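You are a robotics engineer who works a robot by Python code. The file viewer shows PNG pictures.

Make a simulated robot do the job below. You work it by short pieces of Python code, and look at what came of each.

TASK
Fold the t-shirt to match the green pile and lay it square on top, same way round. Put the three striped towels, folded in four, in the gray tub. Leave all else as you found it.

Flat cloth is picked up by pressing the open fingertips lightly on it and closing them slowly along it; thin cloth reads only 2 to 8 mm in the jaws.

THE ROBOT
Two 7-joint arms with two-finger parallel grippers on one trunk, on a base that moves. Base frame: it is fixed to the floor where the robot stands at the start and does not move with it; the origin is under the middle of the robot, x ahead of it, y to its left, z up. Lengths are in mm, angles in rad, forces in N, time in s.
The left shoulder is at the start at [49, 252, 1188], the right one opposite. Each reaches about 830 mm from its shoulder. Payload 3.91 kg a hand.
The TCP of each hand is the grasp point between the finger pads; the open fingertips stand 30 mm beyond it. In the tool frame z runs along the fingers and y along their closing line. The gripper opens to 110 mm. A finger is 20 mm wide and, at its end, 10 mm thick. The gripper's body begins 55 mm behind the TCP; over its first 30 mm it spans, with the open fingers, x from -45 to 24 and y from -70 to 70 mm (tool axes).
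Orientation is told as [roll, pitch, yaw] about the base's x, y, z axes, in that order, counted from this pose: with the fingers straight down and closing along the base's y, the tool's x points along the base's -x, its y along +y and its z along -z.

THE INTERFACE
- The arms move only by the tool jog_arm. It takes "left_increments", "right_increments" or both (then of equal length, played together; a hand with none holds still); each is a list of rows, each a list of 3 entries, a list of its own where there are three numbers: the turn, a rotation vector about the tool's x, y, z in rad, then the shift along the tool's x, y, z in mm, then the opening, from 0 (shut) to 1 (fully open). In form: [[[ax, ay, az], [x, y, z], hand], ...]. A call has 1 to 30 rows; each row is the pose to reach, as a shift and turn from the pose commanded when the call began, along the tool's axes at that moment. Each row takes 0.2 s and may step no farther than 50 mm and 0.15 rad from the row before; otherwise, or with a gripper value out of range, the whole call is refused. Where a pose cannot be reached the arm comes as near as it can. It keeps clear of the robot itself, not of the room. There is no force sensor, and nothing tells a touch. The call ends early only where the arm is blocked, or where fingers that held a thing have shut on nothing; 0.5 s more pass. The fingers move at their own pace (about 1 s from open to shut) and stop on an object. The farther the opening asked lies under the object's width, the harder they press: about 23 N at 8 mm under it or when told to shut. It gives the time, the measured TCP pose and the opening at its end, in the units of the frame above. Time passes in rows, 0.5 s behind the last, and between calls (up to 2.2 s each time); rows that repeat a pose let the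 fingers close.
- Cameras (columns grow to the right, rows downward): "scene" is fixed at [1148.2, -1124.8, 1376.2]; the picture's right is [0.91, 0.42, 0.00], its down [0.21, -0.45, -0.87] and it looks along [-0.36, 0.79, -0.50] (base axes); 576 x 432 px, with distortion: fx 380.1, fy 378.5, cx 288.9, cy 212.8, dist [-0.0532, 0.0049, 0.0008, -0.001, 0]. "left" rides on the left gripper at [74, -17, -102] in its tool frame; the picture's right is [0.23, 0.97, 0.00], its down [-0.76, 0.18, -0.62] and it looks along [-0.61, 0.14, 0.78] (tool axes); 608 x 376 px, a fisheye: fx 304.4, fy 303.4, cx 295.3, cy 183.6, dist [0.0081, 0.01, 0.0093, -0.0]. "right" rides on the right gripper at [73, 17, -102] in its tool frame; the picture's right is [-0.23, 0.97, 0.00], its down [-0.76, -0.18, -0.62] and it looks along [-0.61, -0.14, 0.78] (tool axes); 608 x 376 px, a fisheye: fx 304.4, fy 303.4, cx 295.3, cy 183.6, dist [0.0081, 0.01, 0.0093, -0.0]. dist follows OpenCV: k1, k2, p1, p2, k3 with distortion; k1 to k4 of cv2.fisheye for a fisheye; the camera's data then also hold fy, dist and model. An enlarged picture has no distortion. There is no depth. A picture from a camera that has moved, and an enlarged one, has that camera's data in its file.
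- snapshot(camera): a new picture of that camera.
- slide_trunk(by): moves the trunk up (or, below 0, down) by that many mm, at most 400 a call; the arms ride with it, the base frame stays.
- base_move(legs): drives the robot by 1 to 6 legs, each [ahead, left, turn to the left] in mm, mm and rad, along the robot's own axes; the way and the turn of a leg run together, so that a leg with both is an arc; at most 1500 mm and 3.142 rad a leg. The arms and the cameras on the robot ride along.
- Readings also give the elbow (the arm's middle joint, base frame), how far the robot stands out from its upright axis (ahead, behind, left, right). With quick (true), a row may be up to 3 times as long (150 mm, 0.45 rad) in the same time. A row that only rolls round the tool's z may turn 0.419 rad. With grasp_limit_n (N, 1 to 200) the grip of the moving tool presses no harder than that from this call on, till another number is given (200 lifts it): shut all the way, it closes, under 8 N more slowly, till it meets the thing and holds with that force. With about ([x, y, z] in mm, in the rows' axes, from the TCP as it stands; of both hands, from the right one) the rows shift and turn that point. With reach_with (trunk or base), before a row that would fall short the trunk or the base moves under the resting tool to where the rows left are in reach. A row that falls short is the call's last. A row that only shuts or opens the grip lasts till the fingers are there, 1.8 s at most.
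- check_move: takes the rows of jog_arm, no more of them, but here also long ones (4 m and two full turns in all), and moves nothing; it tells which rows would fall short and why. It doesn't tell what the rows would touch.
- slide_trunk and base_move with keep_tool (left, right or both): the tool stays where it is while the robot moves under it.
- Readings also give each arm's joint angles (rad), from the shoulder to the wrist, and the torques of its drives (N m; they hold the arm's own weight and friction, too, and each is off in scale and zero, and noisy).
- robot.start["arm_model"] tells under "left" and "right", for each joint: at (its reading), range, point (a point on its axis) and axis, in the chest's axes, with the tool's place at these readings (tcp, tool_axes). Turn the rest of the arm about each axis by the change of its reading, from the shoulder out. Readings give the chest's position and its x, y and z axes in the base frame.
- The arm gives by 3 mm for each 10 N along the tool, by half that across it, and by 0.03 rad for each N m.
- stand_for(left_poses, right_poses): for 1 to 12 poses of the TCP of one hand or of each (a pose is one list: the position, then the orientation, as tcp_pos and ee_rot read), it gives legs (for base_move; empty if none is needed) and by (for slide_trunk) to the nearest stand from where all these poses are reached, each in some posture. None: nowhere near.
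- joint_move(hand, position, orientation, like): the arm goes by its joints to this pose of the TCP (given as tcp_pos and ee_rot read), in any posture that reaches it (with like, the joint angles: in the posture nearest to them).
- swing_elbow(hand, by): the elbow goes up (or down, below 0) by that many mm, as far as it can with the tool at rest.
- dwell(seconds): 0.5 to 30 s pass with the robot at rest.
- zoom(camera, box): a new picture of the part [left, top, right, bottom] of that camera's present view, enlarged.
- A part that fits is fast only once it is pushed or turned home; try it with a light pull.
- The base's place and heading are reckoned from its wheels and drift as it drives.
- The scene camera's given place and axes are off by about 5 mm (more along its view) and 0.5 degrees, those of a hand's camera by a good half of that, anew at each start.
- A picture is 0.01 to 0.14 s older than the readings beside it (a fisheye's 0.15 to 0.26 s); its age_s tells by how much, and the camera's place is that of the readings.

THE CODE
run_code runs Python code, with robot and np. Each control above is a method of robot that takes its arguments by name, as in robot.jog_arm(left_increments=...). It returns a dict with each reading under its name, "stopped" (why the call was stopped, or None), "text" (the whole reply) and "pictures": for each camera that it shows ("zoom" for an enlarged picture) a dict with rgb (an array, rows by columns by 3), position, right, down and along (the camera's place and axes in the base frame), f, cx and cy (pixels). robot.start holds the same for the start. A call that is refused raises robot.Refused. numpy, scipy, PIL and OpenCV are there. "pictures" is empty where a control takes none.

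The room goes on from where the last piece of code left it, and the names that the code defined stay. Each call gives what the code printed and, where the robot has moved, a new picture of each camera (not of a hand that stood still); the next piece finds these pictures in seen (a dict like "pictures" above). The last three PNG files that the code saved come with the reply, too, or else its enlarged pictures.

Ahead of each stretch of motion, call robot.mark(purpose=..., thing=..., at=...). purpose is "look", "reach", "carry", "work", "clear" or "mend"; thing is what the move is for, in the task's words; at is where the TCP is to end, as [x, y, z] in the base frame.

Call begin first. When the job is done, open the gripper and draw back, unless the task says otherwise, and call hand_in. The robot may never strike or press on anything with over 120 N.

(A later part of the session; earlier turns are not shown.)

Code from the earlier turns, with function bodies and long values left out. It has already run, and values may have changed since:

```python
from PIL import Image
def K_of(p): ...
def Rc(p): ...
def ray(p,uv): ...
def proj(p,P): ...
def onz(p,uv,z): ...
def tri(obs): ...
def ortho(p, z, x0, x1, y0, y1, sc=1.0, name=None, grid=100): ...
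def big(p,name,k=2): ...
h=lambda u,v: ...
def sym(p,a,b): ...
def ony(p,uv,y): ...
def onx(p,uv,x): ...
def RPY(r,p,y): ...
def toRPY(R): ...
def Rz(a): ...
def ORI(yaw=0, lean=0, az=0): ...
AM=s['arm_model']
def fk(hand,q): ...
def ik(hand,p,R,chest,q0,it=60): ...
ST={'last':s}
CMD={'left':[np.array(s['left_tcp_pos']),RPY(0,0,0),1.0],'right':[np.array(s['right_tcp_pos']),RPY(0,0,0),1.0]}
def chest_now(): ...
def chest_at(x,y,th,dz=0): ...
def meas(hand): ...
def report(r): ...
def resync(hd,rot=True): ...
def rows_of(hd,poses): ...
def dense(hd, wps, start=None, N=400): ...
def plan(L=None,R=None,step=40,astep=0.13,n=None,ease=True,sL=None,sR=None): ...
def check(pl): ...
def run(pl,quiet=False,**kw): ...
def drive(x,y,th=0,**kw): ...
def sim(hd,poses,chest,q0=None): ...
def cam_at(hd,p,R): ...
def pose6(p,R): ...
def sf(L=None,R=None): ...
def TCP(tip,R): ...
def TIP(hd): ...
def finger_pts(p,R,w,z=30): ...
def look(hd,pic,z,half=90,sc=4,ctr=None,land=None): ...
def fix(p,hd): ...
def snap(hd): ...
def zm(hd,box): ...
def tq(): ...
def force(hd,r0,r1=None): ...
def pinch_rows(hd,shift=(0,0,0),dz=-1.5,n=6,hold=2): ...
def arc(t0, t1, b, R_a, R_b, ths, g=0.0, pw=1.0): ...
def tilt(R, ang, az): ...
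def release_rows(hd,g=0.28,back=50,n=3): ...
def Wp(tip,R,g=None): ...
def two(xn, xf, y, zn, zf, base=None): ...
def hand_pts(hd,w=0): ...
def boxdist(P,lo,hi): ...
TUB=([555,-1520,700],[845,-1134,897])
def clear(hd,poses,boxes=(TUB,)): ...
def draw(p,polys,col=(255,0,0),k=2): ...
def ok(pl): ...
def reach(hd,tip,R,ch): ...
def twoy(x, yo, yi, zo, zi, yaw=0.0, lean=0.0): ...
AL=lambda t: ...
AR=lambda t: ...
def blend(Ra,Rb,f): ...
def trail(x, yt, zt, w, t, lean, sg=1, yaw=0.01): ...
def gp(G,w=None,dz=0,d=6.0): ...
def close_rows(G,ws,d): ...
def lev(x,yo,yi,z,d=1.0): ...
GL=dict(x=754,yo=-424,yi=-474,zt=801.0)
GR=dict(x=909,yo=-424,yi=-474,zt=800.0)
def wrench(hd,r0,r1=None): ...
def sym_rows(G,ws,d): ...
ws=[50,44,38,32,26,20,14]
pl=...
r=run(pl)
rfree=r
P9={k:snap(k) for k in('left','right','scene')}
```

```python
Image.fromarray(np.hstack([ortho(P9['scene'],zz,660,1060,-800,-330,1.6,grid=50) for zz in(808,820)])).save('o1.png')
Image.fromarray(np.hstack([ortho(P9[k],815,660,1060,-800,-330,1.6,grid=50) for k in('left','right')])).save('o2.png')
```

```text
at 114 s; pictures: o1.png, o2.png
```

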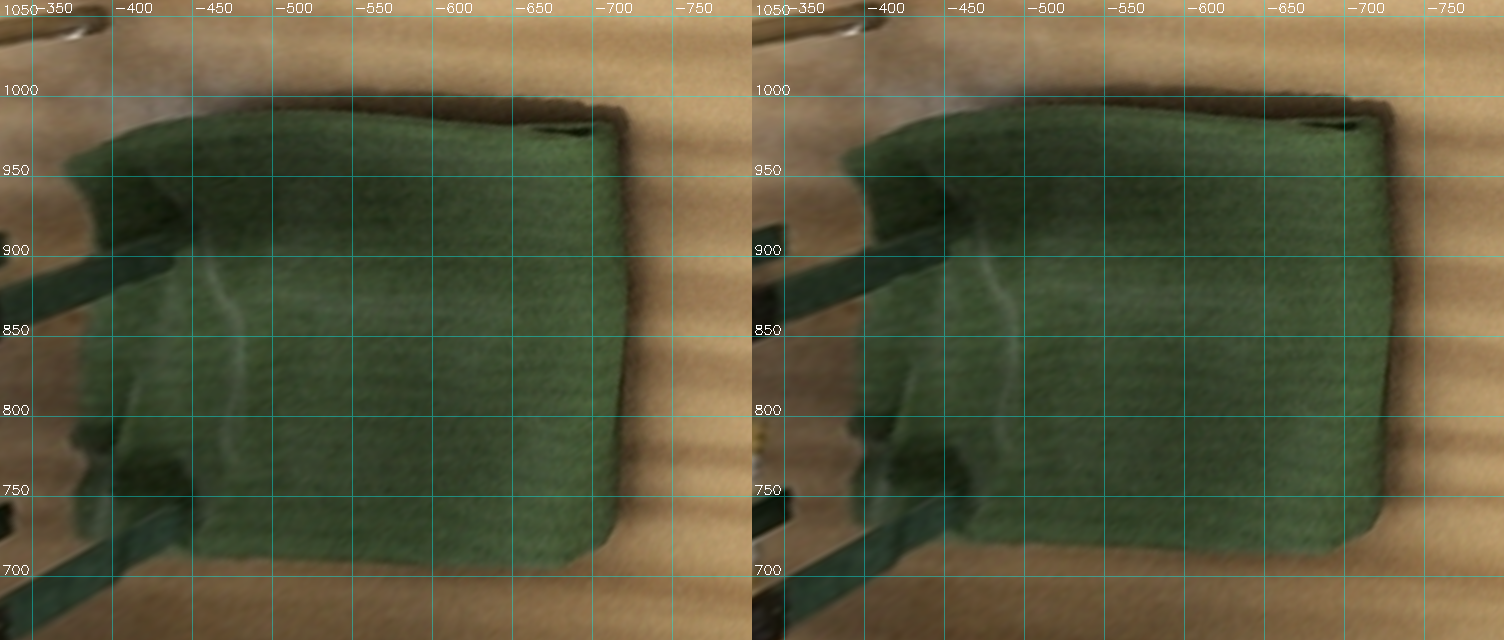

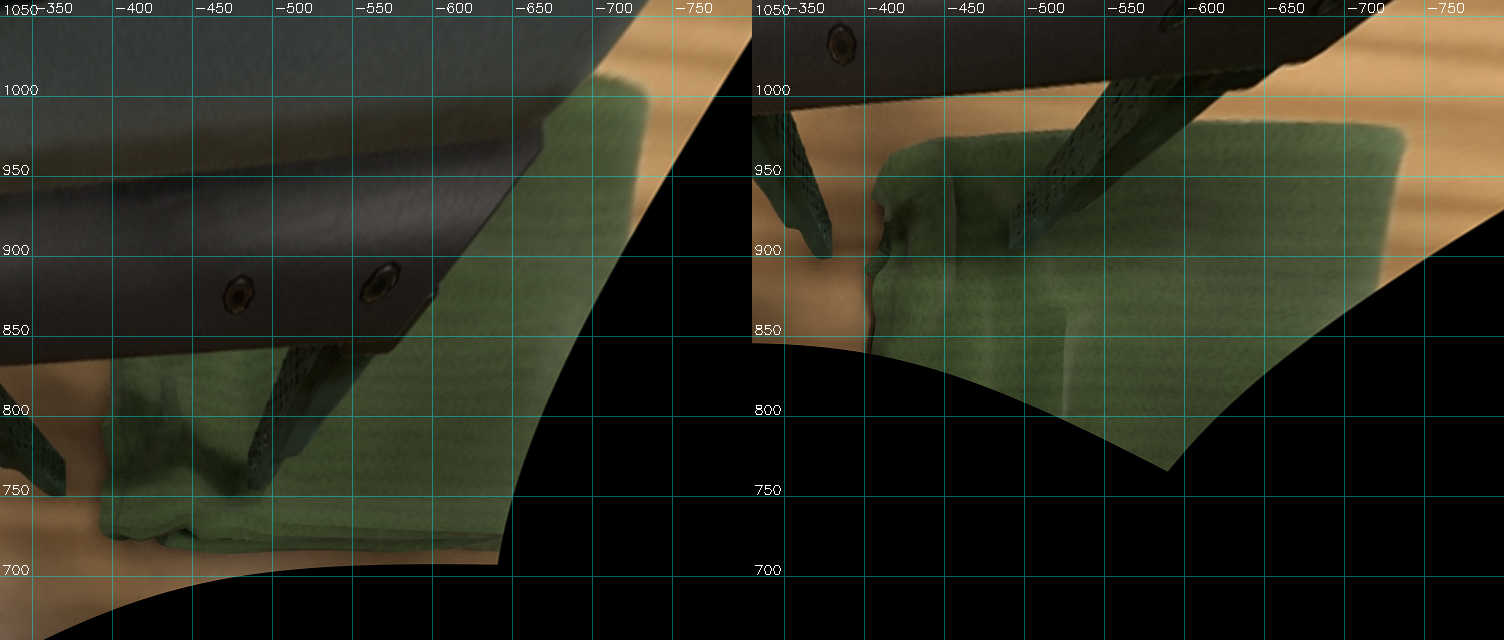

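```python
for hd in CMD: resync(hd,rot=False)
GL=dict(x=753,yo=-381,yi=-478,zt=795.5); GR=dict(x=903,yo=-388,yi=-480,zt=794.3)
pl={'left':[gp(GL,dz=z,d=7.3) for z in(20,8,0)],'right':[gp(GR,dz=z,d=7.3) for z in(20,8,0)]}
ok(pl)
r=run(pl); tq(); print(wrench('left',rfree),wrench('right',rfree))
def edges(hd):
    p,R=meas(hd); f=finger_pts(p,R,ST['last'][hd+'_gripper_width']); return [(round(float(a[:,1].mean())),round(float(a[:,2].min()),1)) for a in f]
print(edges('left'),edges('right'))
```

```text
every row is in reach
left [ 752.6 -427.5  833.4] rpy [-0.066, -0.004, 0.012] w 97.7 | off [-0.4 -0.   4. ] [ 0.002 -0.004  0.002] q [ 1.52  0.39 -1.72  2.12  1.05 -1.46  1.89]
right [ 902.8 -431.5  831.8] rpy [-0.075, -0.004, 0.007] w 92.1 | off [-0.2  0.4  3.6] [-0.003 -0.004 -0.003] q [ 1.78 -0.   -1.87  1.36 -1.7   1.31 -1.84]
t 114.9 base [448.1, -426.9, -0.105] chest [475.3, -431.9, 1194.3] pitch 0.371
left tq [9.69, -0.2, 4.4, 1.24, 0.09, 0.29, 0.07] tip [ 752.7 -429.5  803.5]
right tq [13.7, -1.5, 5.51, -0.29, 0.07, -0.37, -0.17] tip [ 902.9 -433.7  801.9]
[ 1.64 -0.34 10.56  0.39  0.26] [ 1.11 -0.64  6.6  -0.12  0.13]
[(-483, 806.6), (-376, 799.5)] [(-485, 805.3), (-383, 797.6)]
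at 115 s; pictures: scene, right, left
```

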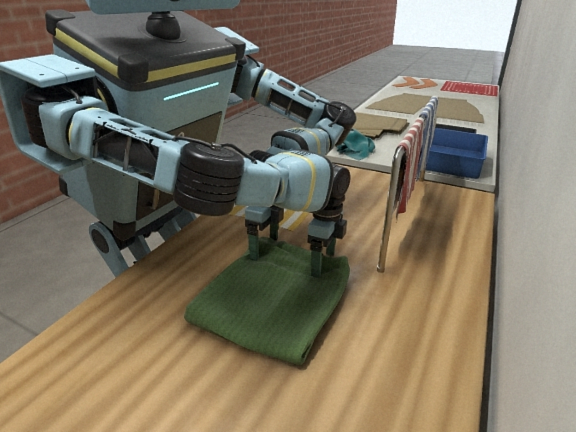

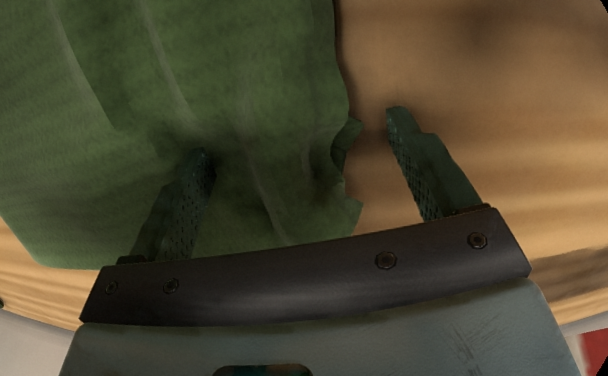

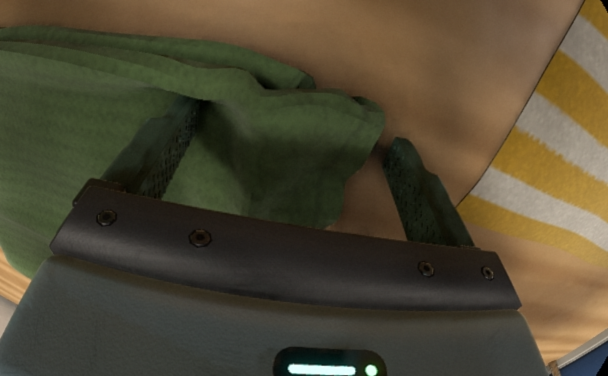

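```python
robot.mark(purpose='work',thing='t-shirt',at=gp(GR,w=14)[0].tolist())
GR['zt']=793.5
pl={'left':[gp(GL,w=w,d=7.2) for w in np.linspace(90,50,7)],'right':[gp(GR,w=w,d=8.4) for w in np.linspace(86,50,7)]}
r=run(pl); tq(); print(wrench('left',rfree),wrench('right',rfree)); print(edges('left'),edges('right'))
Image.fromarray(np.hstack([zm('left',[210,20,420,230])['rgb'],zm('right',[210,20,420,230])['rgb']])).save('o2.png')
```

```text
left [ 752.7 -447.3  833.2] rpy [-0.12, -0.002, 0.007] w 49.6 | off [-0.3  2.1  3.7] [ 0.    -0.002 -0.003] q [ 1.5   0.36 -1.7   2.09  1.03 -1.43  1.88]
right [ 902.2 -448.1  831.9] rpy [-0.138, -0.004, 0.009] w 48.4 | off [-0.8  2.7  3.8] [ 0.002 -0.004 -0.001] q [ 1.79  0.01 -1.9   1.38 -1.7   1.35 -1.83]
t 116.7 base [448.2, -426.9, -0.105] chest [475.5, -431.4, 1193.9] pitch 0.372
left tq [11.12, -1.25, 5.96, 0.88, -0.38, 0.62, -0.04] tip [ 752.8 -450.9  803.4]
right tq [13.31, 0.66, 3.62, -1.24, -0.33, 0.28, -0.18] tip [ 902.4 -452.2  802.2]
[0.19 2.75 8.   0.22 0.31] [-0.45  2.53  9.37  0.1   0.02]
[(-480, 806.4), (-421, 799.2)] [(-481, 805.5), (-423, 797.4)]
at 117 s; pictures: scene, right, left, o2.png
```

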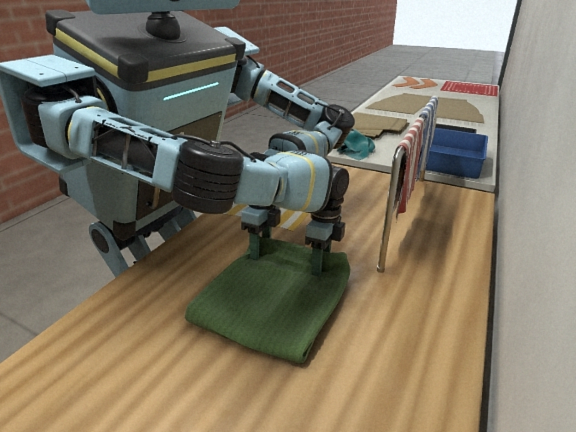

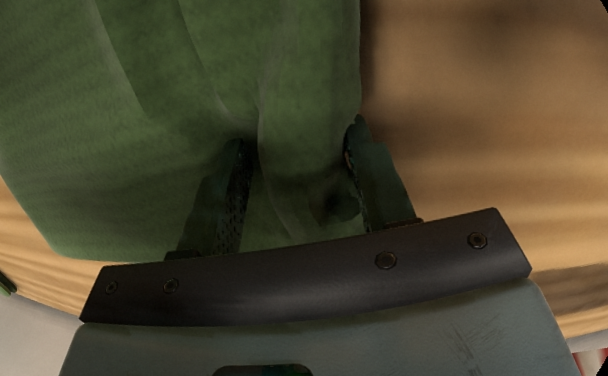

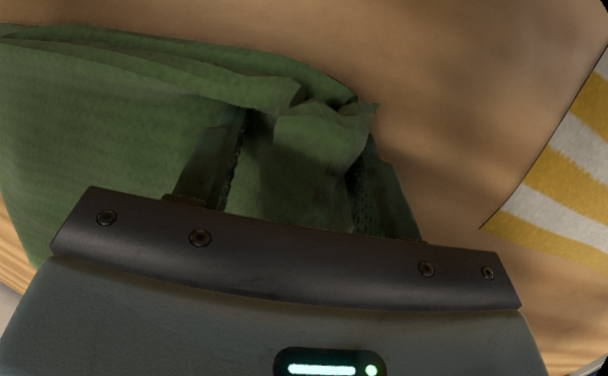

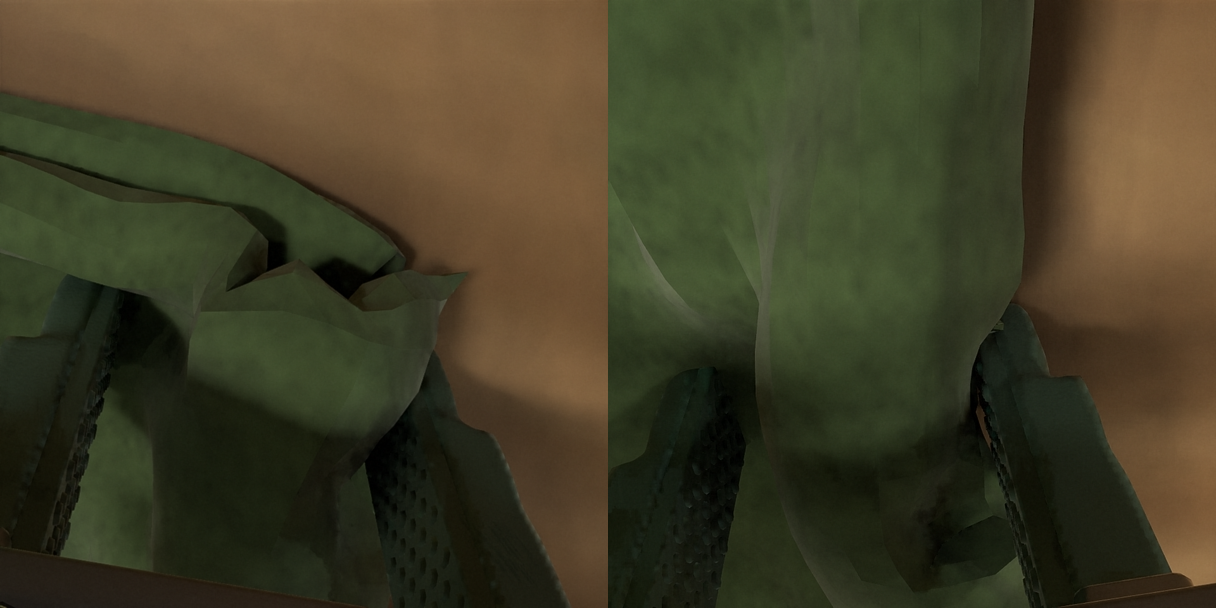

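```python
def fin(G,ws,d):
    o=[gp(G,w=w,d=min(d,0.3*(w+10))) for w in ws]; return o+[(o[-1][0],o[-1][1],0.0)]*2
ws=[44,38,32,26,21,16]
pl={'left':fin(GL,ws,7.3),'right':fin(GR,ws,8.4)}
r=run(pl); tq(); print(wrench('left',rfree),wrench('right',rfree)); print(edges('left'),edges('right'))
Image.fromarray(np.hstack([zm('left',[210,20,420,230])['rgb'],zm('right',[210,20,420,230])['rgb']])).save('o2.png')
big(zm('scene',[230,210,370,310]),'o3.png',2)
```

```text
left [ 753.1 -461.4  833.5] rpy [-0.292, -0.003, 0.009] w 10.5 | off [0.2 0.2 4.2] [-0.007 -0.003 -0.001] q [ 1.46  0.42 -1.68  2.12  0.95 -1.27  1.86]
right [ 901.8 -461.   832.6] rpy [-0.311, 0.0, 0.012] w 10.8 | off [-1.1  2.   5.1] [-0.006 -0.     0.002] q [ 1.81 -0.06 -1.95  1.31 -1.69  1.48 -1.83]
t 119.3 base [448.2, -426.9, -0.105] chest [475.0, -431.6, 1194.7] pitch 0.37
left tq [9.63, 0.87, 4.29, 1.27, 0.25, -0.16, 0.03] tip [ 753.3 -470.   804.8]
right tq [13.67, 0.38, 3.82, -1.58, -0.43, -0.23, -0.12] tip [ 901.9 -470.2  804. ]
[ 1.43 -2.7   9.66  0.87  0.16] [-1.38  2.06  9.81  0.15  0.07]
[(-480, 806.3), (-460, 800.4)] [(-480, 805.7), (-460, 799.3)]
at 119 s; pictures: scene, right, left, o2.png, o3.png
```

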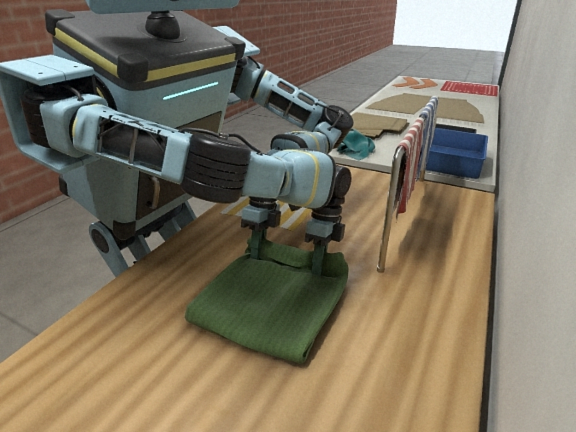

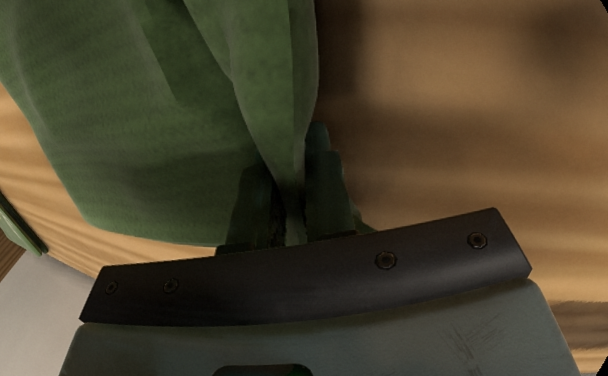

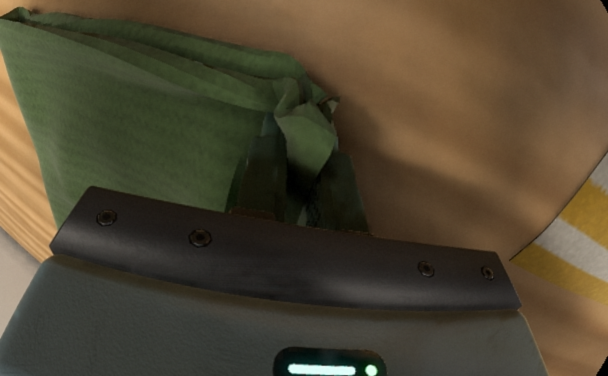

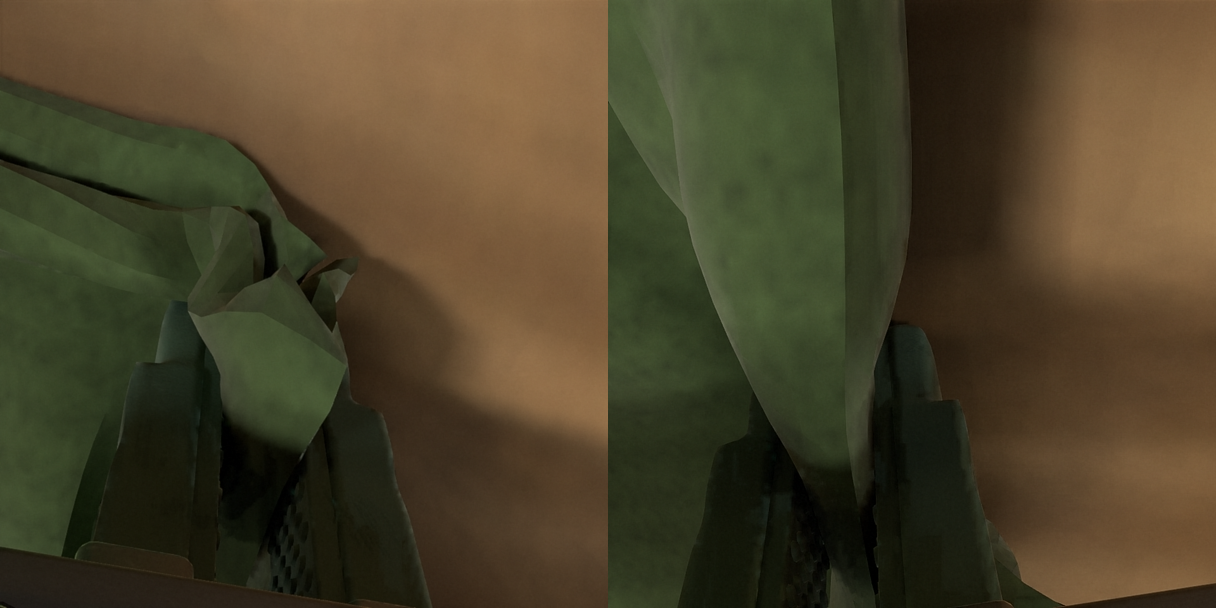

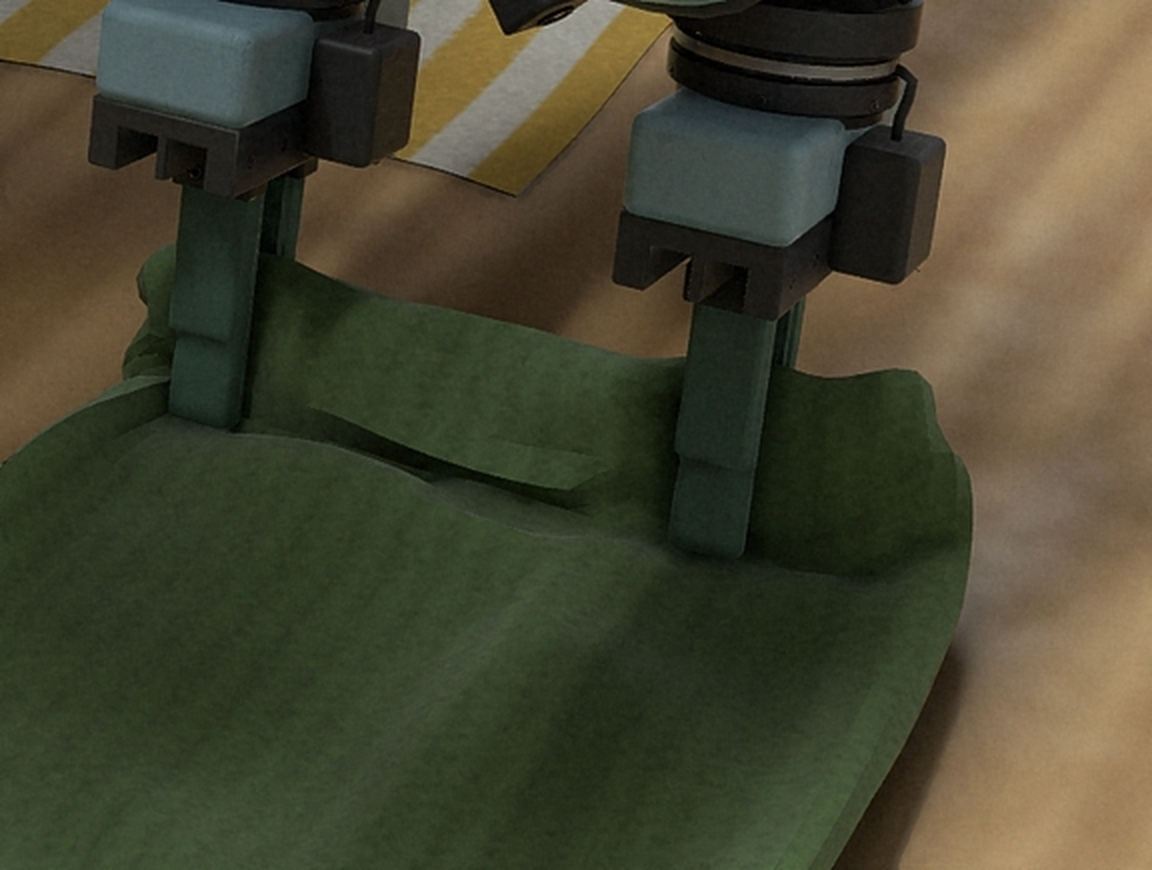

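```python
Rv=ORI(0.01)
pl=plan(L=[Wp([753,-472,830],CMD['left'][1]),Wp([753,-478,925],tilt(Rv,0.25,-np.pi/2))],R=[Wp([903,-472,829],CMD['right'][1]),Wp([903,-478,924],tilt(Rv,0.25,-np.pi/2))],step=28)
ok(pl)
robot.mark(purpose='carry',thing='t-shirt',at=pl['right'][-1][0].tolist())
r=run(pl); tq()
Image.fromarray(np.hstack([zm('left',[190,20,440,270])['rgb'],zm('right',[190,20,440,270])['rgb']])).save('o2.png')
big(zm('scene',[170,150,400,380]),'o3.png',2)
```

```text
every row is in reach
left [ 753.1 -470.6  954.1] rpy [-0.249, 0.004, 0.014] w 9.3 | off [ 0.1 -0.   0. ] [0.001 0.002 0.004] q [ 1.66  0.35 -1.49  2.22  1.25 -1.49  1.96]
right [ 902.8 -469.8  953.5] rpy [-0.256, 0.007, 0.011] w 9.6 | off [-0.2  0.8  0.4] [-0.006  0.004  0.001] q [ 2.    0.05 -1.79  1.5  -1.55  1.61 -1.82]
t 121.0 base [448.2, -426.9, -0.105] chest [476.4, -432.0, 1194.9] pitch 0.37
left tq [13.94, 0.17, 8.16, 1.6, 0.11, 0.28, 0.0] tip [ 753.1 -478.   925. ]
right tq [17.72, 0.1, 7.53, -1.44, -0.17, 0.17, -0.14] tip [ 902.7 -477.4  924.5]
at 122 s; pictures: scene, right, left, o2.png, o3.png
```

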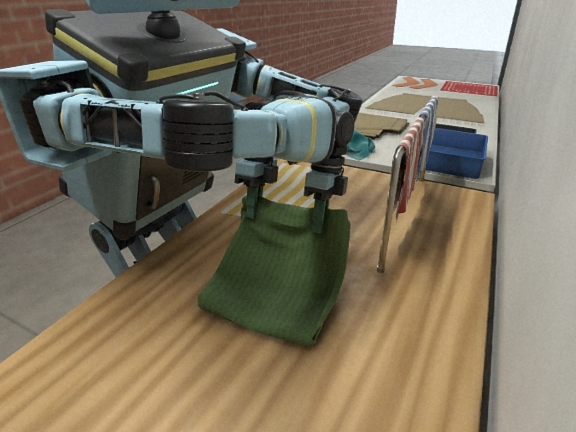

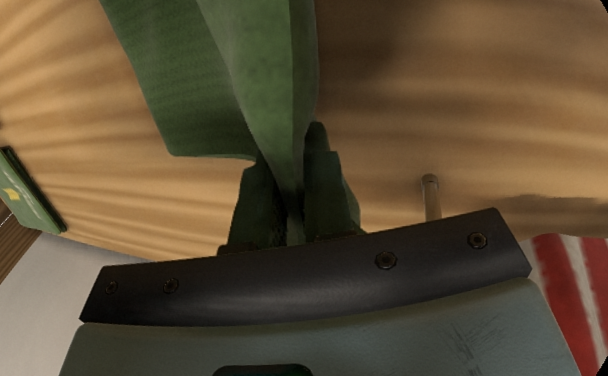

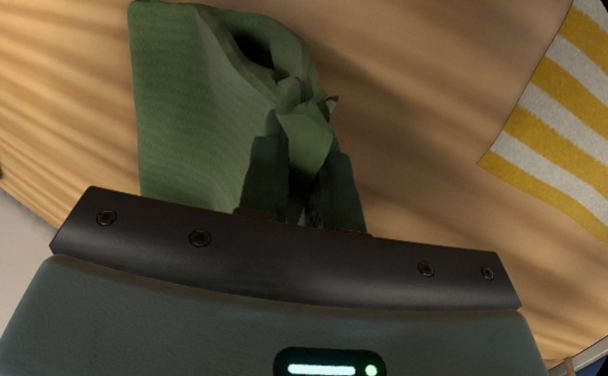

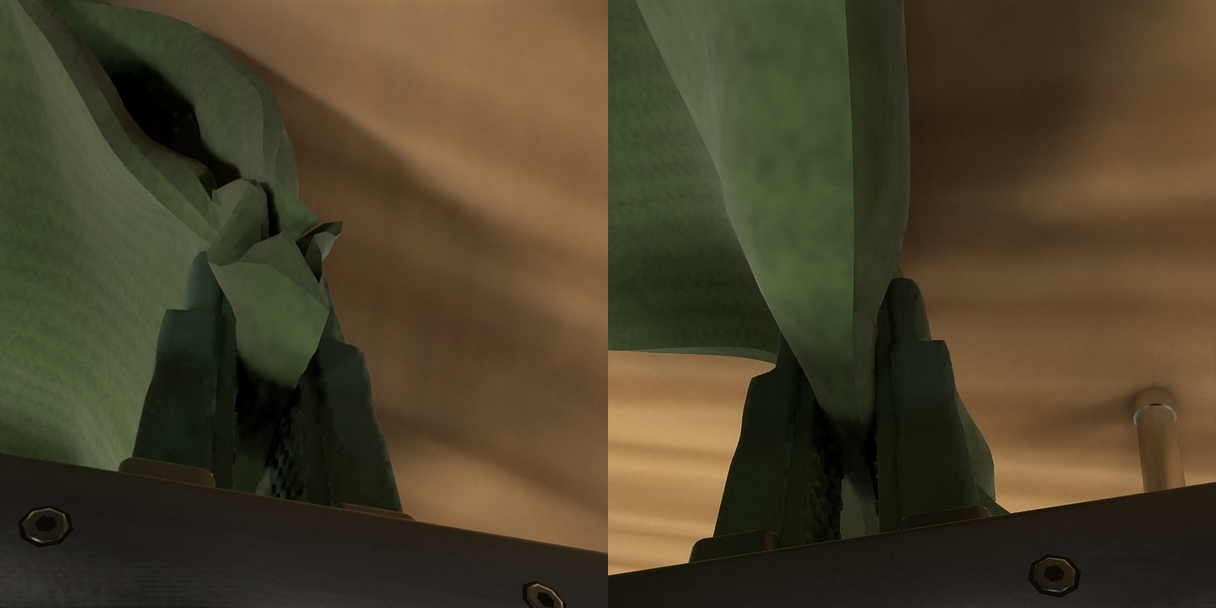

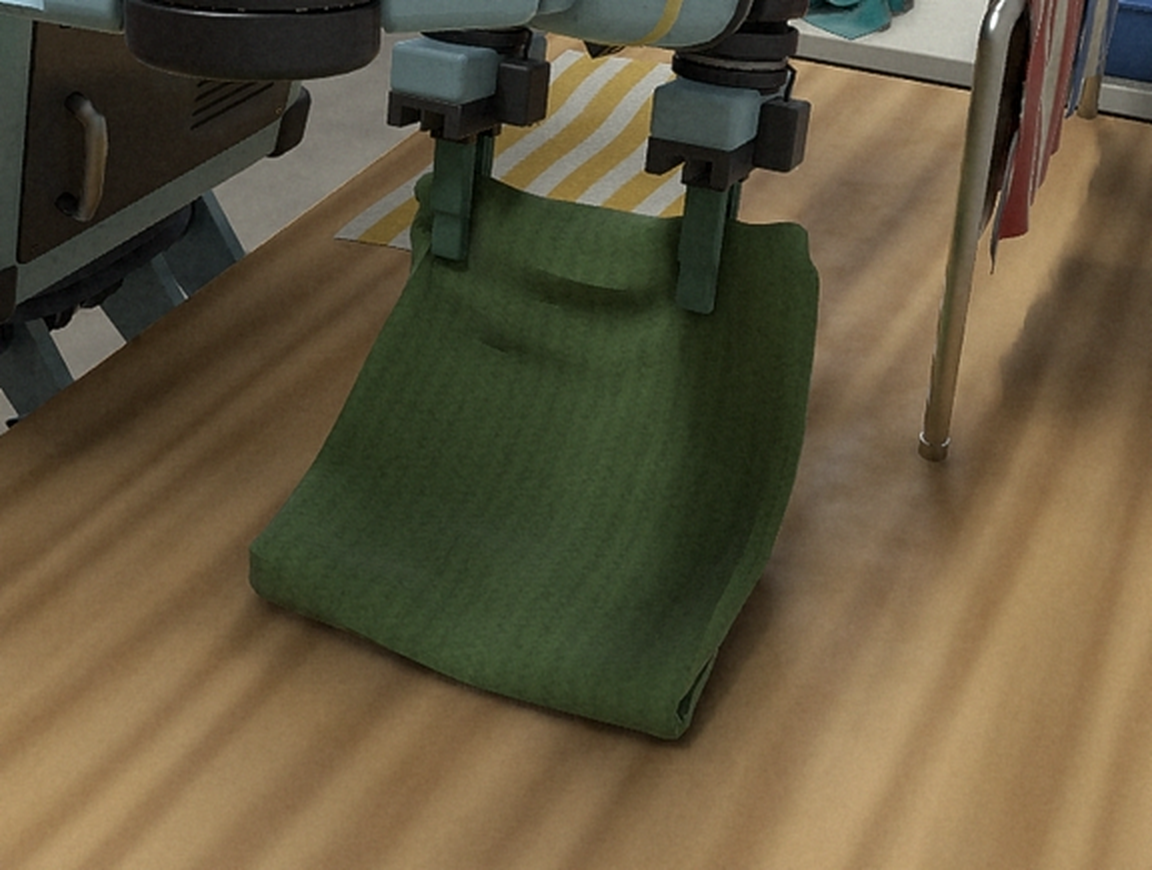

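```python
pl=plan(L=[Wp([756,-490,1060],tilt(Rv,0.1,-np.pi/2)),Wp([775,-490,1172],Rv)],R=[Wp([906,-490,1059],tilt(Rv,0.1,-np.pi/2)),Wp([925,-490,1171],Rv)],step=32)
ok(pl)
robot.mark(purpose='carry',thing='t-shirt',at=pl['right'][-1][0].tolist())
r=run(pl); tq(); print(r['stands out'],r['right_elbow'],r['left_elbow'])
big(zm('scene',[170,20,430,330]),'o3.png',2)
```

```text
every row is in reach
left [ 775.  -490.6 1202. ] rpy [-0.002, 0.0, 0.011] w 9.3 | off [ 0.  -0.6  0. ] [-0.002 -0.     0.001] q [ 2.35  0.15 -1.35  1.79  2.04 -1.74  1.83]
right [ 925.1 -488.3 1201.9] rpy [-0.003, -0.002, 0.009] w 9.6 | off [0.1 1.7 0.9] [-0.003 -0.002 -0.001] q [ 2.34  0.18 -1.51  1.35 -1.21  1.78 -2.03]
t 125.3 base [448.2, -427.0, -0.105] chest [476.7, -432.1, 1194.4] pitch 0.372
left tq [13.54, 2.39, 8.12, -3.49, 0.09, -0.02, 0.03] tip [ 775.  -490.7 1172. ]
right tq [17.49, 1.65, 7.28, -2.92, 0.05, -0.08, -0.17] tip [ 925.2 -488.4 1171.9]
[530.0, 280.0, 330.0, 350.0] [769.9, -745.1, 1318.9] [824.0, -193.0, 1327.0]
at 125 s; pictures: scene, right, left, o3.png
```

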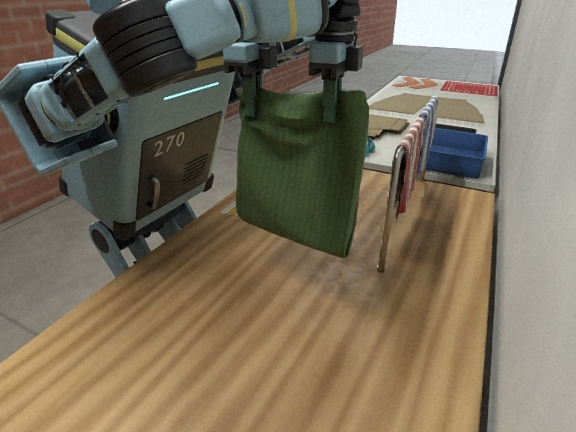

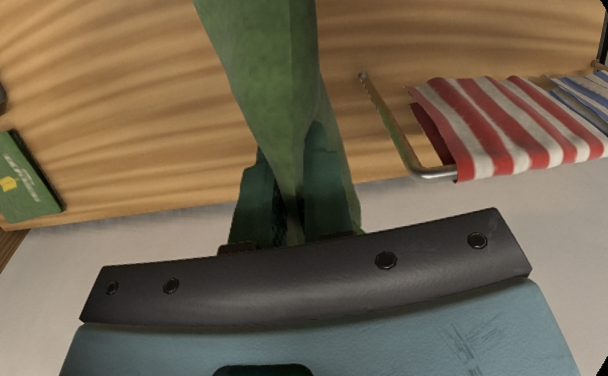

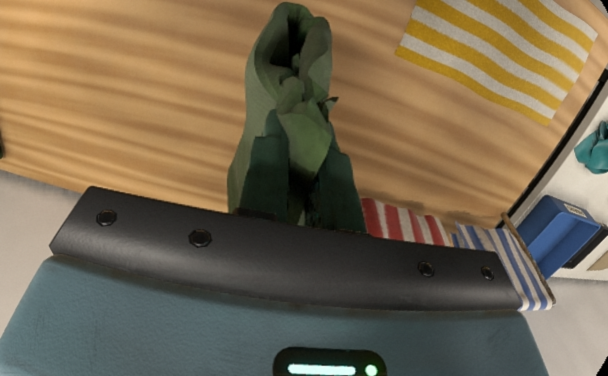

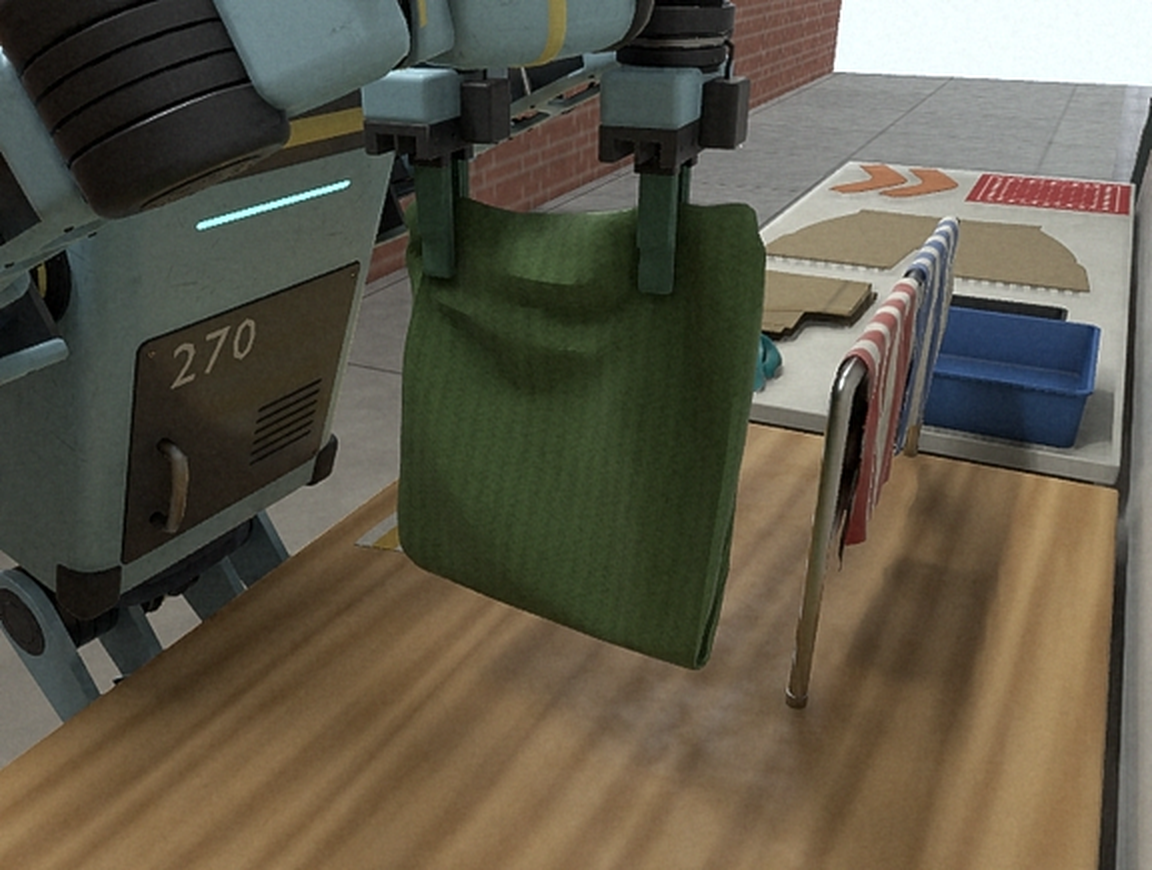

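```python
P10={k:snap(k) for k in('left','right','scene')}
P10['zr']=zm('right',[340,40,608,260]); P10['zl']=zm('left',[350,140,600,330])
print(ony(P10['scene'],[[345,257],[237,217],[330,122],[251,120],[365,91]],-482).round())
for bx,by,th in((440,-1270,-0.105),(450,-1275,-0.15),(450,-1275,-0.22),(440,-1285,-0.28),(465,-1260,-0.2)):
    ch=chest_at(bx,by,th)
    print(bx,by,th)
    for hd,x in(('left',951),('right',1101)):
        print('   ',hd,[reach(hd,[x,y,z],tilt(ORI(0,ln,0),tl,np.pi/2),ch) for y,z,ln,tl in((-1225,1090,0.15,0),(-1452,850,0.15,0),(-1452,850,0.15,0.3),(-1452,850,0.3,0.3),(-1540,850,0.3,0),(-1540,850,0.3,-0.3))])
```

```text
[[ 984. -482.  889.]
 [ 719. -482.  923.]
 [ 934. -482. 1177.]
 [ 769. -482. 1160.]
 [ 993. -482. 1238.]]
440 -1270 -0.105
    left [(0, 1.7, 0.34), (0, 0.93, 0.15), (107, 0.5, 0.01), (64, 0.68, 0.01), (138, 0.57, 0.01), (0, 0.91, 0.08)]
    right [(97, 0.39, 0.03), (0, 0.69, 0.37), (0, 0.72, 0.2), (0, 1.0, 0.41), (0, 1.02, 0.46), (0, 0.98, 0.47)]
450 -1275 -0.15
    left [(0, 1.8, 0.33), (0, 1.08, 0.25), (31, 0.63, 0.01), (0, 0.83, 0.02), (67, 0.68, 0.01), (0, 1.06, 0.18)]
    right [(143, 0.38, 0.01), (0, 0.66, 0.36), (0, 0.7, 0.2), (0, 0.99, 0.41), (0, 1.0, 0.46), (0, 0.97, 0.48)]
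450 -1275 -0.22
    left [(0, 1.87, 0.32), (0, 1.19, 0.36), (0, 0.78, 0.09), (0, 0.96, 0.13), (0, 0.79, 0.03), (0, 1.17, 0.28)]
    right [(176, 0.44, 0.01), (1, 0.27, 0.14), (0, 0.39, 0.03), (0, 0.83, 0.31), (0, 0.85, 0.36), (0, 0.81, 0.44)]
440 -1285 -0.28
    left [(0, 1.91, 0.31), (0, 1.28, 0.47), (0, 0.93, 0.23), (0, 1.08, 0.26), (0, 0.93, 0.17), (0, 1.26, 0.4)]
    right [(159, 0.16, 0.01), (28, 0.04, 0.01), (25, 0.14, 0.01), (0, 0.5, 0.13), (0, 0.55, 0.19), (0, 0.44, 0.22)]
465 -1260 -0.2
    left [(0, 1.88, 0.32), (0, 1.15, 0.29), (1, 0.7, 0.01), (0, 0.89, 0.05), (44, 0.72, 0.01), (0, 1.12, 0.21)]
    right [(59, 0.18, 0.01), (0, 0.71, 0.36), (0, 0.72, 0.19), (0, 1.0, 0.39), (0, 1.02, 0.44), (0, 0.99, 0.48)]
at 126 s; pictures: 378_zoom.png, 379_zoom.png
```

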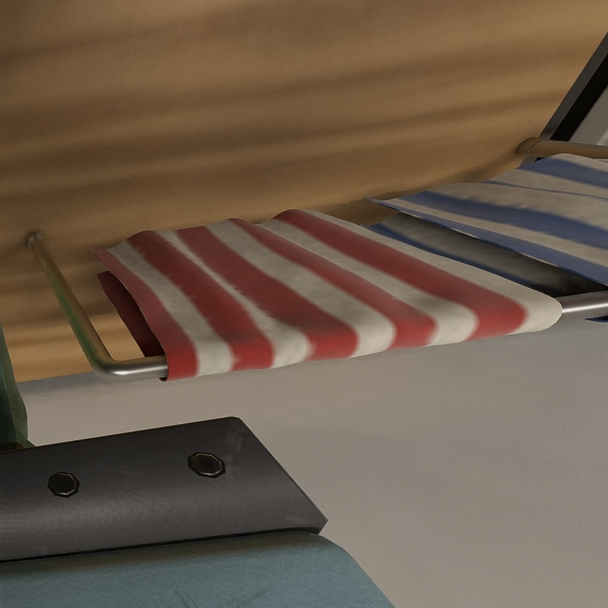

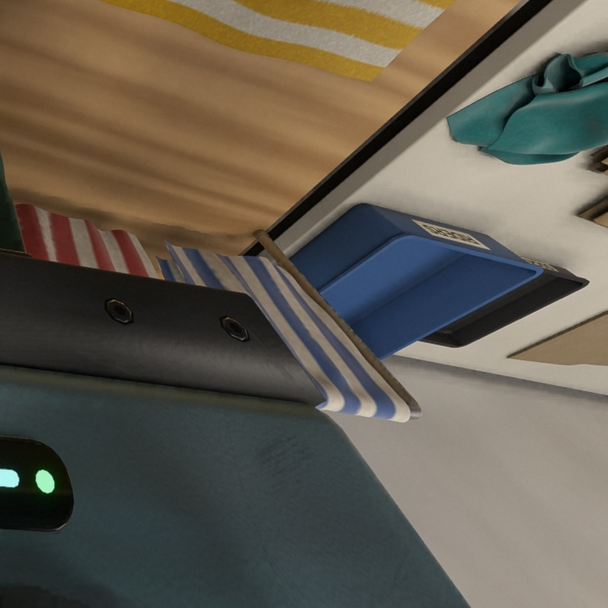

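```python
PATH=[(-1225,1090),(-1300,1030),(-1385,950),(-1435,885),(-1452,850)]
def lay(hd,x,ln,tls): return [Wp([x,y,z],tilt(ORI(0,ln,0),tl,np.pi/2)) for (y,z),tl in zip(PATH,tls)]
for bx,by,th in((450,-1240,-0.15),(455,-1260,-0.15),(460,-1250,-0.2),(455,-1275,-0.15),(465,-1240,-0.1)):
  for ln in(0.25,0.4):
    ch=chest_at(bx,by,th); o=[]
    for hd,x,l,tls in(('left',951,min(ln,0.3),(0.3,0.3,0.25,0.2,0.15)),('right',1101,ln,(0.4,0.4,0.4,0.4,0.4))):
        q=np.array(ST['last'][hd+'_joint angles']); res=[]; rg=np.array(AM[hd]['range'])
        for p,R,_ in lay(hd,x,l,tls):
            q,ep,er,el=ik(hd,p,R,ch,q,it=150); res.append((round(ep+er*200),round(float(np.minimum(q-rg[:,0],rg[:,1]-q).min()),2)))
        o.append(res)
    print(bx,by,th,ln,o)
```

```text
450 -1240 -0.15 0.25 [[(0, 0.17), (0, 0.23), (0, 0.21), (0, 0.04), (7, 0.01)], [(0, 0.26), (0, 0.5), (0, 0.44), (0, 0.29), (0, 0.21)]]
450 -1240 -0.15 0.4 [[(0, 0.18), (0, 0.24), (0, 0.22), (1, 0.06), (1, 0.01)], [(0, 0.38), (1, 0.6), (0, 0.63), (0, 0.48), (0, 0.4)]]
455 -1260 -0.15 0.25 [[(0, 0.16), (0, 0.22), (0, 0.29), (0, 0.13), (0, 0.09)], [(0, 0.22), (0, 0.47), (0, 0.5), (0, 0.36), (0, 0.27)]]
455 -1260 -0.15 0.4 [[(0, 0.17), (0, 0.23), (0, 0.29), (0, 0.14), (0, 0.1)], [(0, 0.34), (1, 0.56), (0, 0.69), (0, 0.55), (0, 0.47)]]
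460 -1250 -0.2 0.25 [[(0, 0.14), (0, 0.2), (0, 0.31), (0, 0.17), (0, 0.13)], [(1, 0.16), (0, 0.42), (0, 0.44), (0, 0.3), (0, 0.21)]]
460 -1250 -0.2 0.4 [[(0, 0.15), (0, 0.2), (0, 0.32), (0, 0.18), (0, 0.14)], [(0, 0.29), (1, 0.51), (0, 0.64), (0, 0.49), (0, 0.41)]]
455 -1275 -0.15 0.25 [[(0, 0.16), (0, 0.21), (0, 0.32), (0, 0.19), (0, 0.15)], [(0, 0.16), (0, 0.43), (0, 0.52), (0, 0.38), (0, 0.3)]]
455 -1275 -0.15 0.4 [[(0, 0.17), (0, 0.22), (0, 0.33), (0, 0.19), (0, 0.16)], [(0, 0.29), (1, 0.52), (0, 0.72), (0, 0.59), (0, 0.51)]]
465 -1240 -0.1 0.25 [[(0, 0.18), (0, 0.24), (0, 0.15), (15, 0.01), (48, 0.01)], [(0, 0.43), (1, 0.65), (0, 0.55), (0, 0.41), (0, 0.33)]]
465 -1240 -0.1 0.4 [[(0, 0.19), (0, 0.25), (0, 0.16), (4, 0.01), (37, 0.01)], [(0, 0.51), (0, 0.72), (1, 0.74), (0, 0.6), (0, 0.52)]]
at 126 s; pictures: none, as the robot has not moved
```

```python
pl=plan(L=[Wp([795,-480,1197],Rv)],R=[Wp([945,-480,1196],Rv)],n=2); ok(pl)
robot.mark(purpose='carry',thing='t-shirt',at=[960,-1350,1226])
r=run(pl,quiet=True)
def base_now():
    r=ST['last']; b=r['robot x, y, heading']; th=np.arctan2(-r['chest axes'][1][0],r['chest axes'][1][1]); c=np.array(r['chest position'])
    return np.r_[(c-Rz(th)@[30.4,0,0])[:2],th]
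def drive(x,y,th=0,**kw):
    b=base_now(); d=Rz(-b[2])@np.array([x-b[0],y-b[1],0]); dt=th-b[2]
    if abs(dt)>1e-4:
        a=np.sin(dt)/dt; c=(1-np.cos(dt))/dt; d[:2]=np.linalg.solve([[a,-c],[c,a]],d[:2])
    old={hd:meas(hd) for hd in CMD}
    r=robot.base_move(legs=[[float(d[0]),float(d[1]),float(dt)]],**kw); ST['last']=r; b2=base_now()
    for hd in CMD:
        if kw.get('keep_tool') not in(hd,'both'): CMD[hd][1]=Rz(b2[2]-b[2])@CMD[hd][1]
        resync(hd,rot=False)
    report(r); print('base',b2.round(3)); return r
def chest_at(x,y,th,dz=0):
    b=base_now(); cp,cR=chest_now(); Rr=Rz(th-b[2]); return Rr@(cp-[b[0],b[1],0])+[x,y,dz], Rr@cR
print(base_now())
r=drive(456,-1262,-0.18); tq()
P11={k:snap(k) for k in('left','right')}
Image.fromarray(np.hstack([ortho(P11[k],829,800,1300,-1650,-1100,1.3,grid=50) for k in('left','right')])).save('o1.png')
```

```text
every row is in reach
[ 4.45658858e+02 -4.28896240e+02 -1.02275586e-01]
left [  815.  -1307.4  1226.8] rpy [-0.002, 0.001, -0.046] w 9.3 | off [0. 0. 0.] [-0.002  0.001  0.001] q [ 2.39  0.18 -1.35  1.72  2.06 -1.78  1.75]
right [  964.9 -1313.1  1227.1] rpy [-0.005, -0.002, -0.049] w 9.6 | off [0. 0. 0.] [-0.005 -0.002 -0.002] q [ 2.41  0.09 -1.57  1.17 -1.16  1.79 -2.13]
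t 135.5 base [467.2, -1237.7, -0.162] chest [499.3, -1241.0, 1195.6] pitch 0.369
base [ 4.692830e+02 -1.236191e+03 -1.590000e-01]
left tq [14.33, 2.83, 7.92, -3.92, 0.11, -0.05, 0.02] tip [  815.  -1307.5  1196.8]
right tq [17.23, 2.77, 6.29, -3.06, -0.02, -0.15, -0.11] tip [  965.  -1313.3  1197.1]
at 135 s; pictures: scene, right, left, o1.png
```

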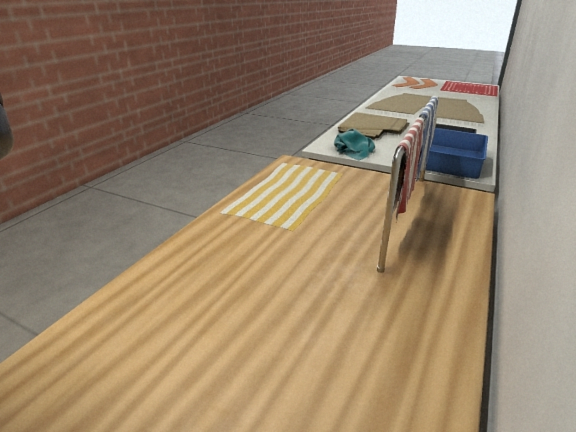

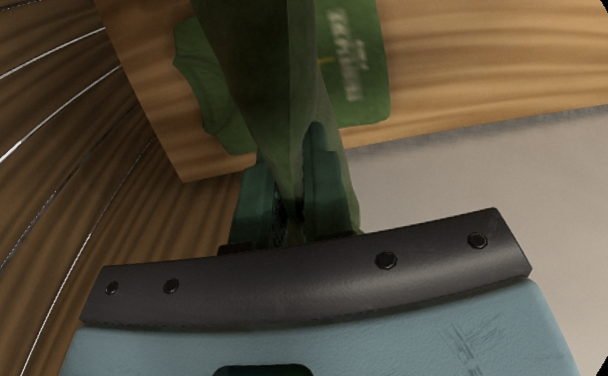

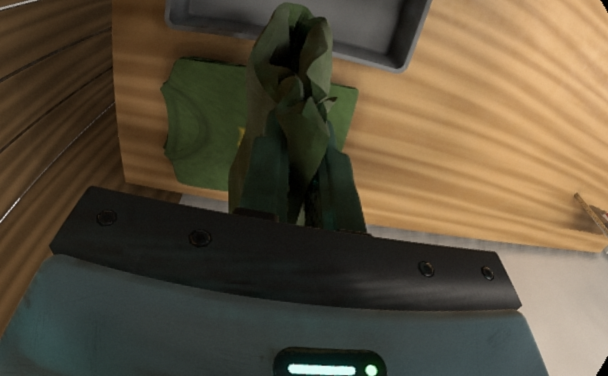

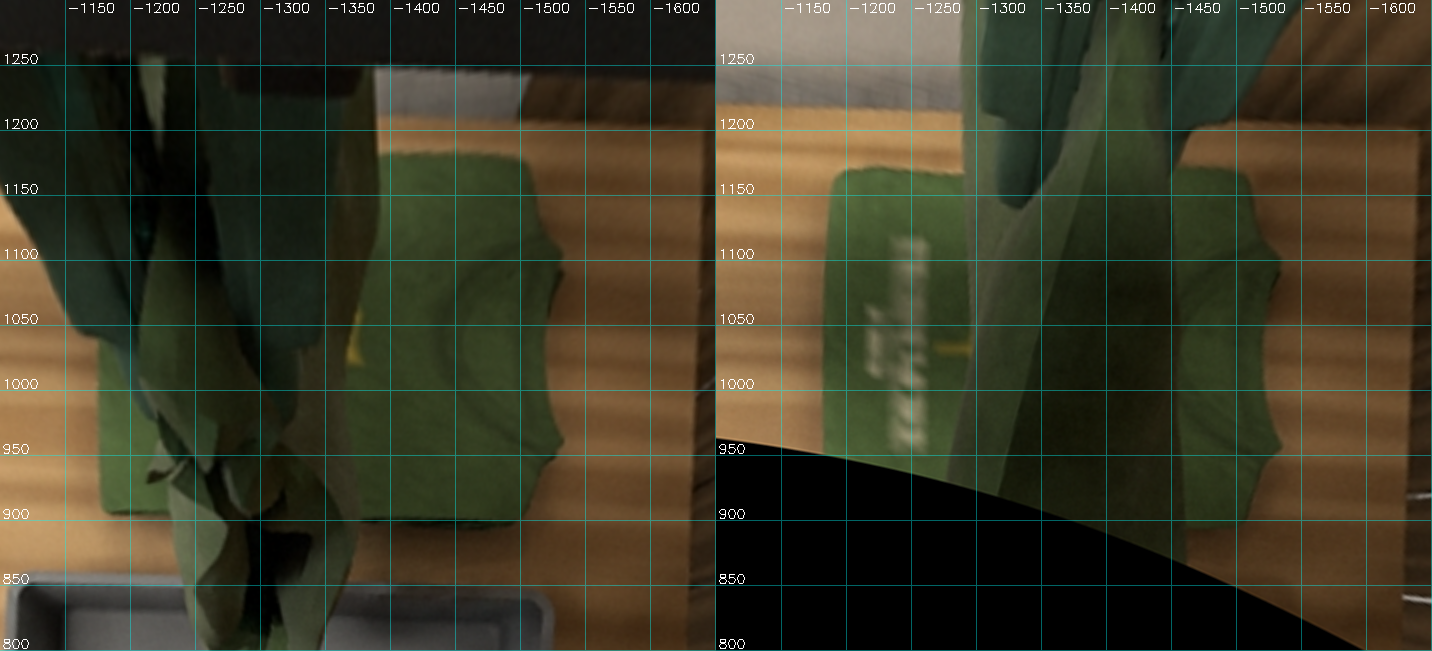

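```python
def O2(ln,tl): return tilt(ORI(0,ln,0),tl,np.pi/2)
PL=[(925,-1215,1165,0.2,0.2),(943,-1190,1118,0.25,0.3),(943,-1200,1088,0.25,0.33),(943,-1275,1025,0.25,0.33),(943,-1360,948,0.25,0.28),(943,-1410,888,0.25,0.22),(943,-1428,860,0.25,0.2)]
pl=plan(L=[Wp([x,y,z],O2(l,t)) for x,y,z,l,t in PL],R=[Wp([x+150,y-5,z-1],O2(l*1.2,max(t,0.36) if i>0 else t)) for i,(x,y,z,l,t) in enumerate(PL)],step=26)
print(len(pl['left'])); c=check(pl)
for hd in pl: print(sim(hd,pl[hd],chest_now()),clear(hd,pl[hd],boxes=(TUB,([1118,-1155,1346],[1178,-1095,1406]))))
```

```text
23
left hand would fall short: row 23 (row 23: the arm would meet the robot's body; short by 5.0 mm and 0.0 rad; another posture of the arm reaches the last pose; with reach_with the robot looks for a place from which the rows are in reach)
(np.float64(0.4), np.float64(0.08), array([ 1.81508795, -0.32495322, -1.82541911,  0.99675349,  1.32161461,
       -1.50867149,  1.50933811])) (array([ 51., 176.]), 921)
(np.float64(0.3), np.float64(0.22), array([ 1.77064106,  0.42993796, -1.70017575,  1.17721073, -1.49869803,
        0.88082812, -2.54461309])) (array([132.,  59.]), 904)
at 135 s; pictures: scene
```

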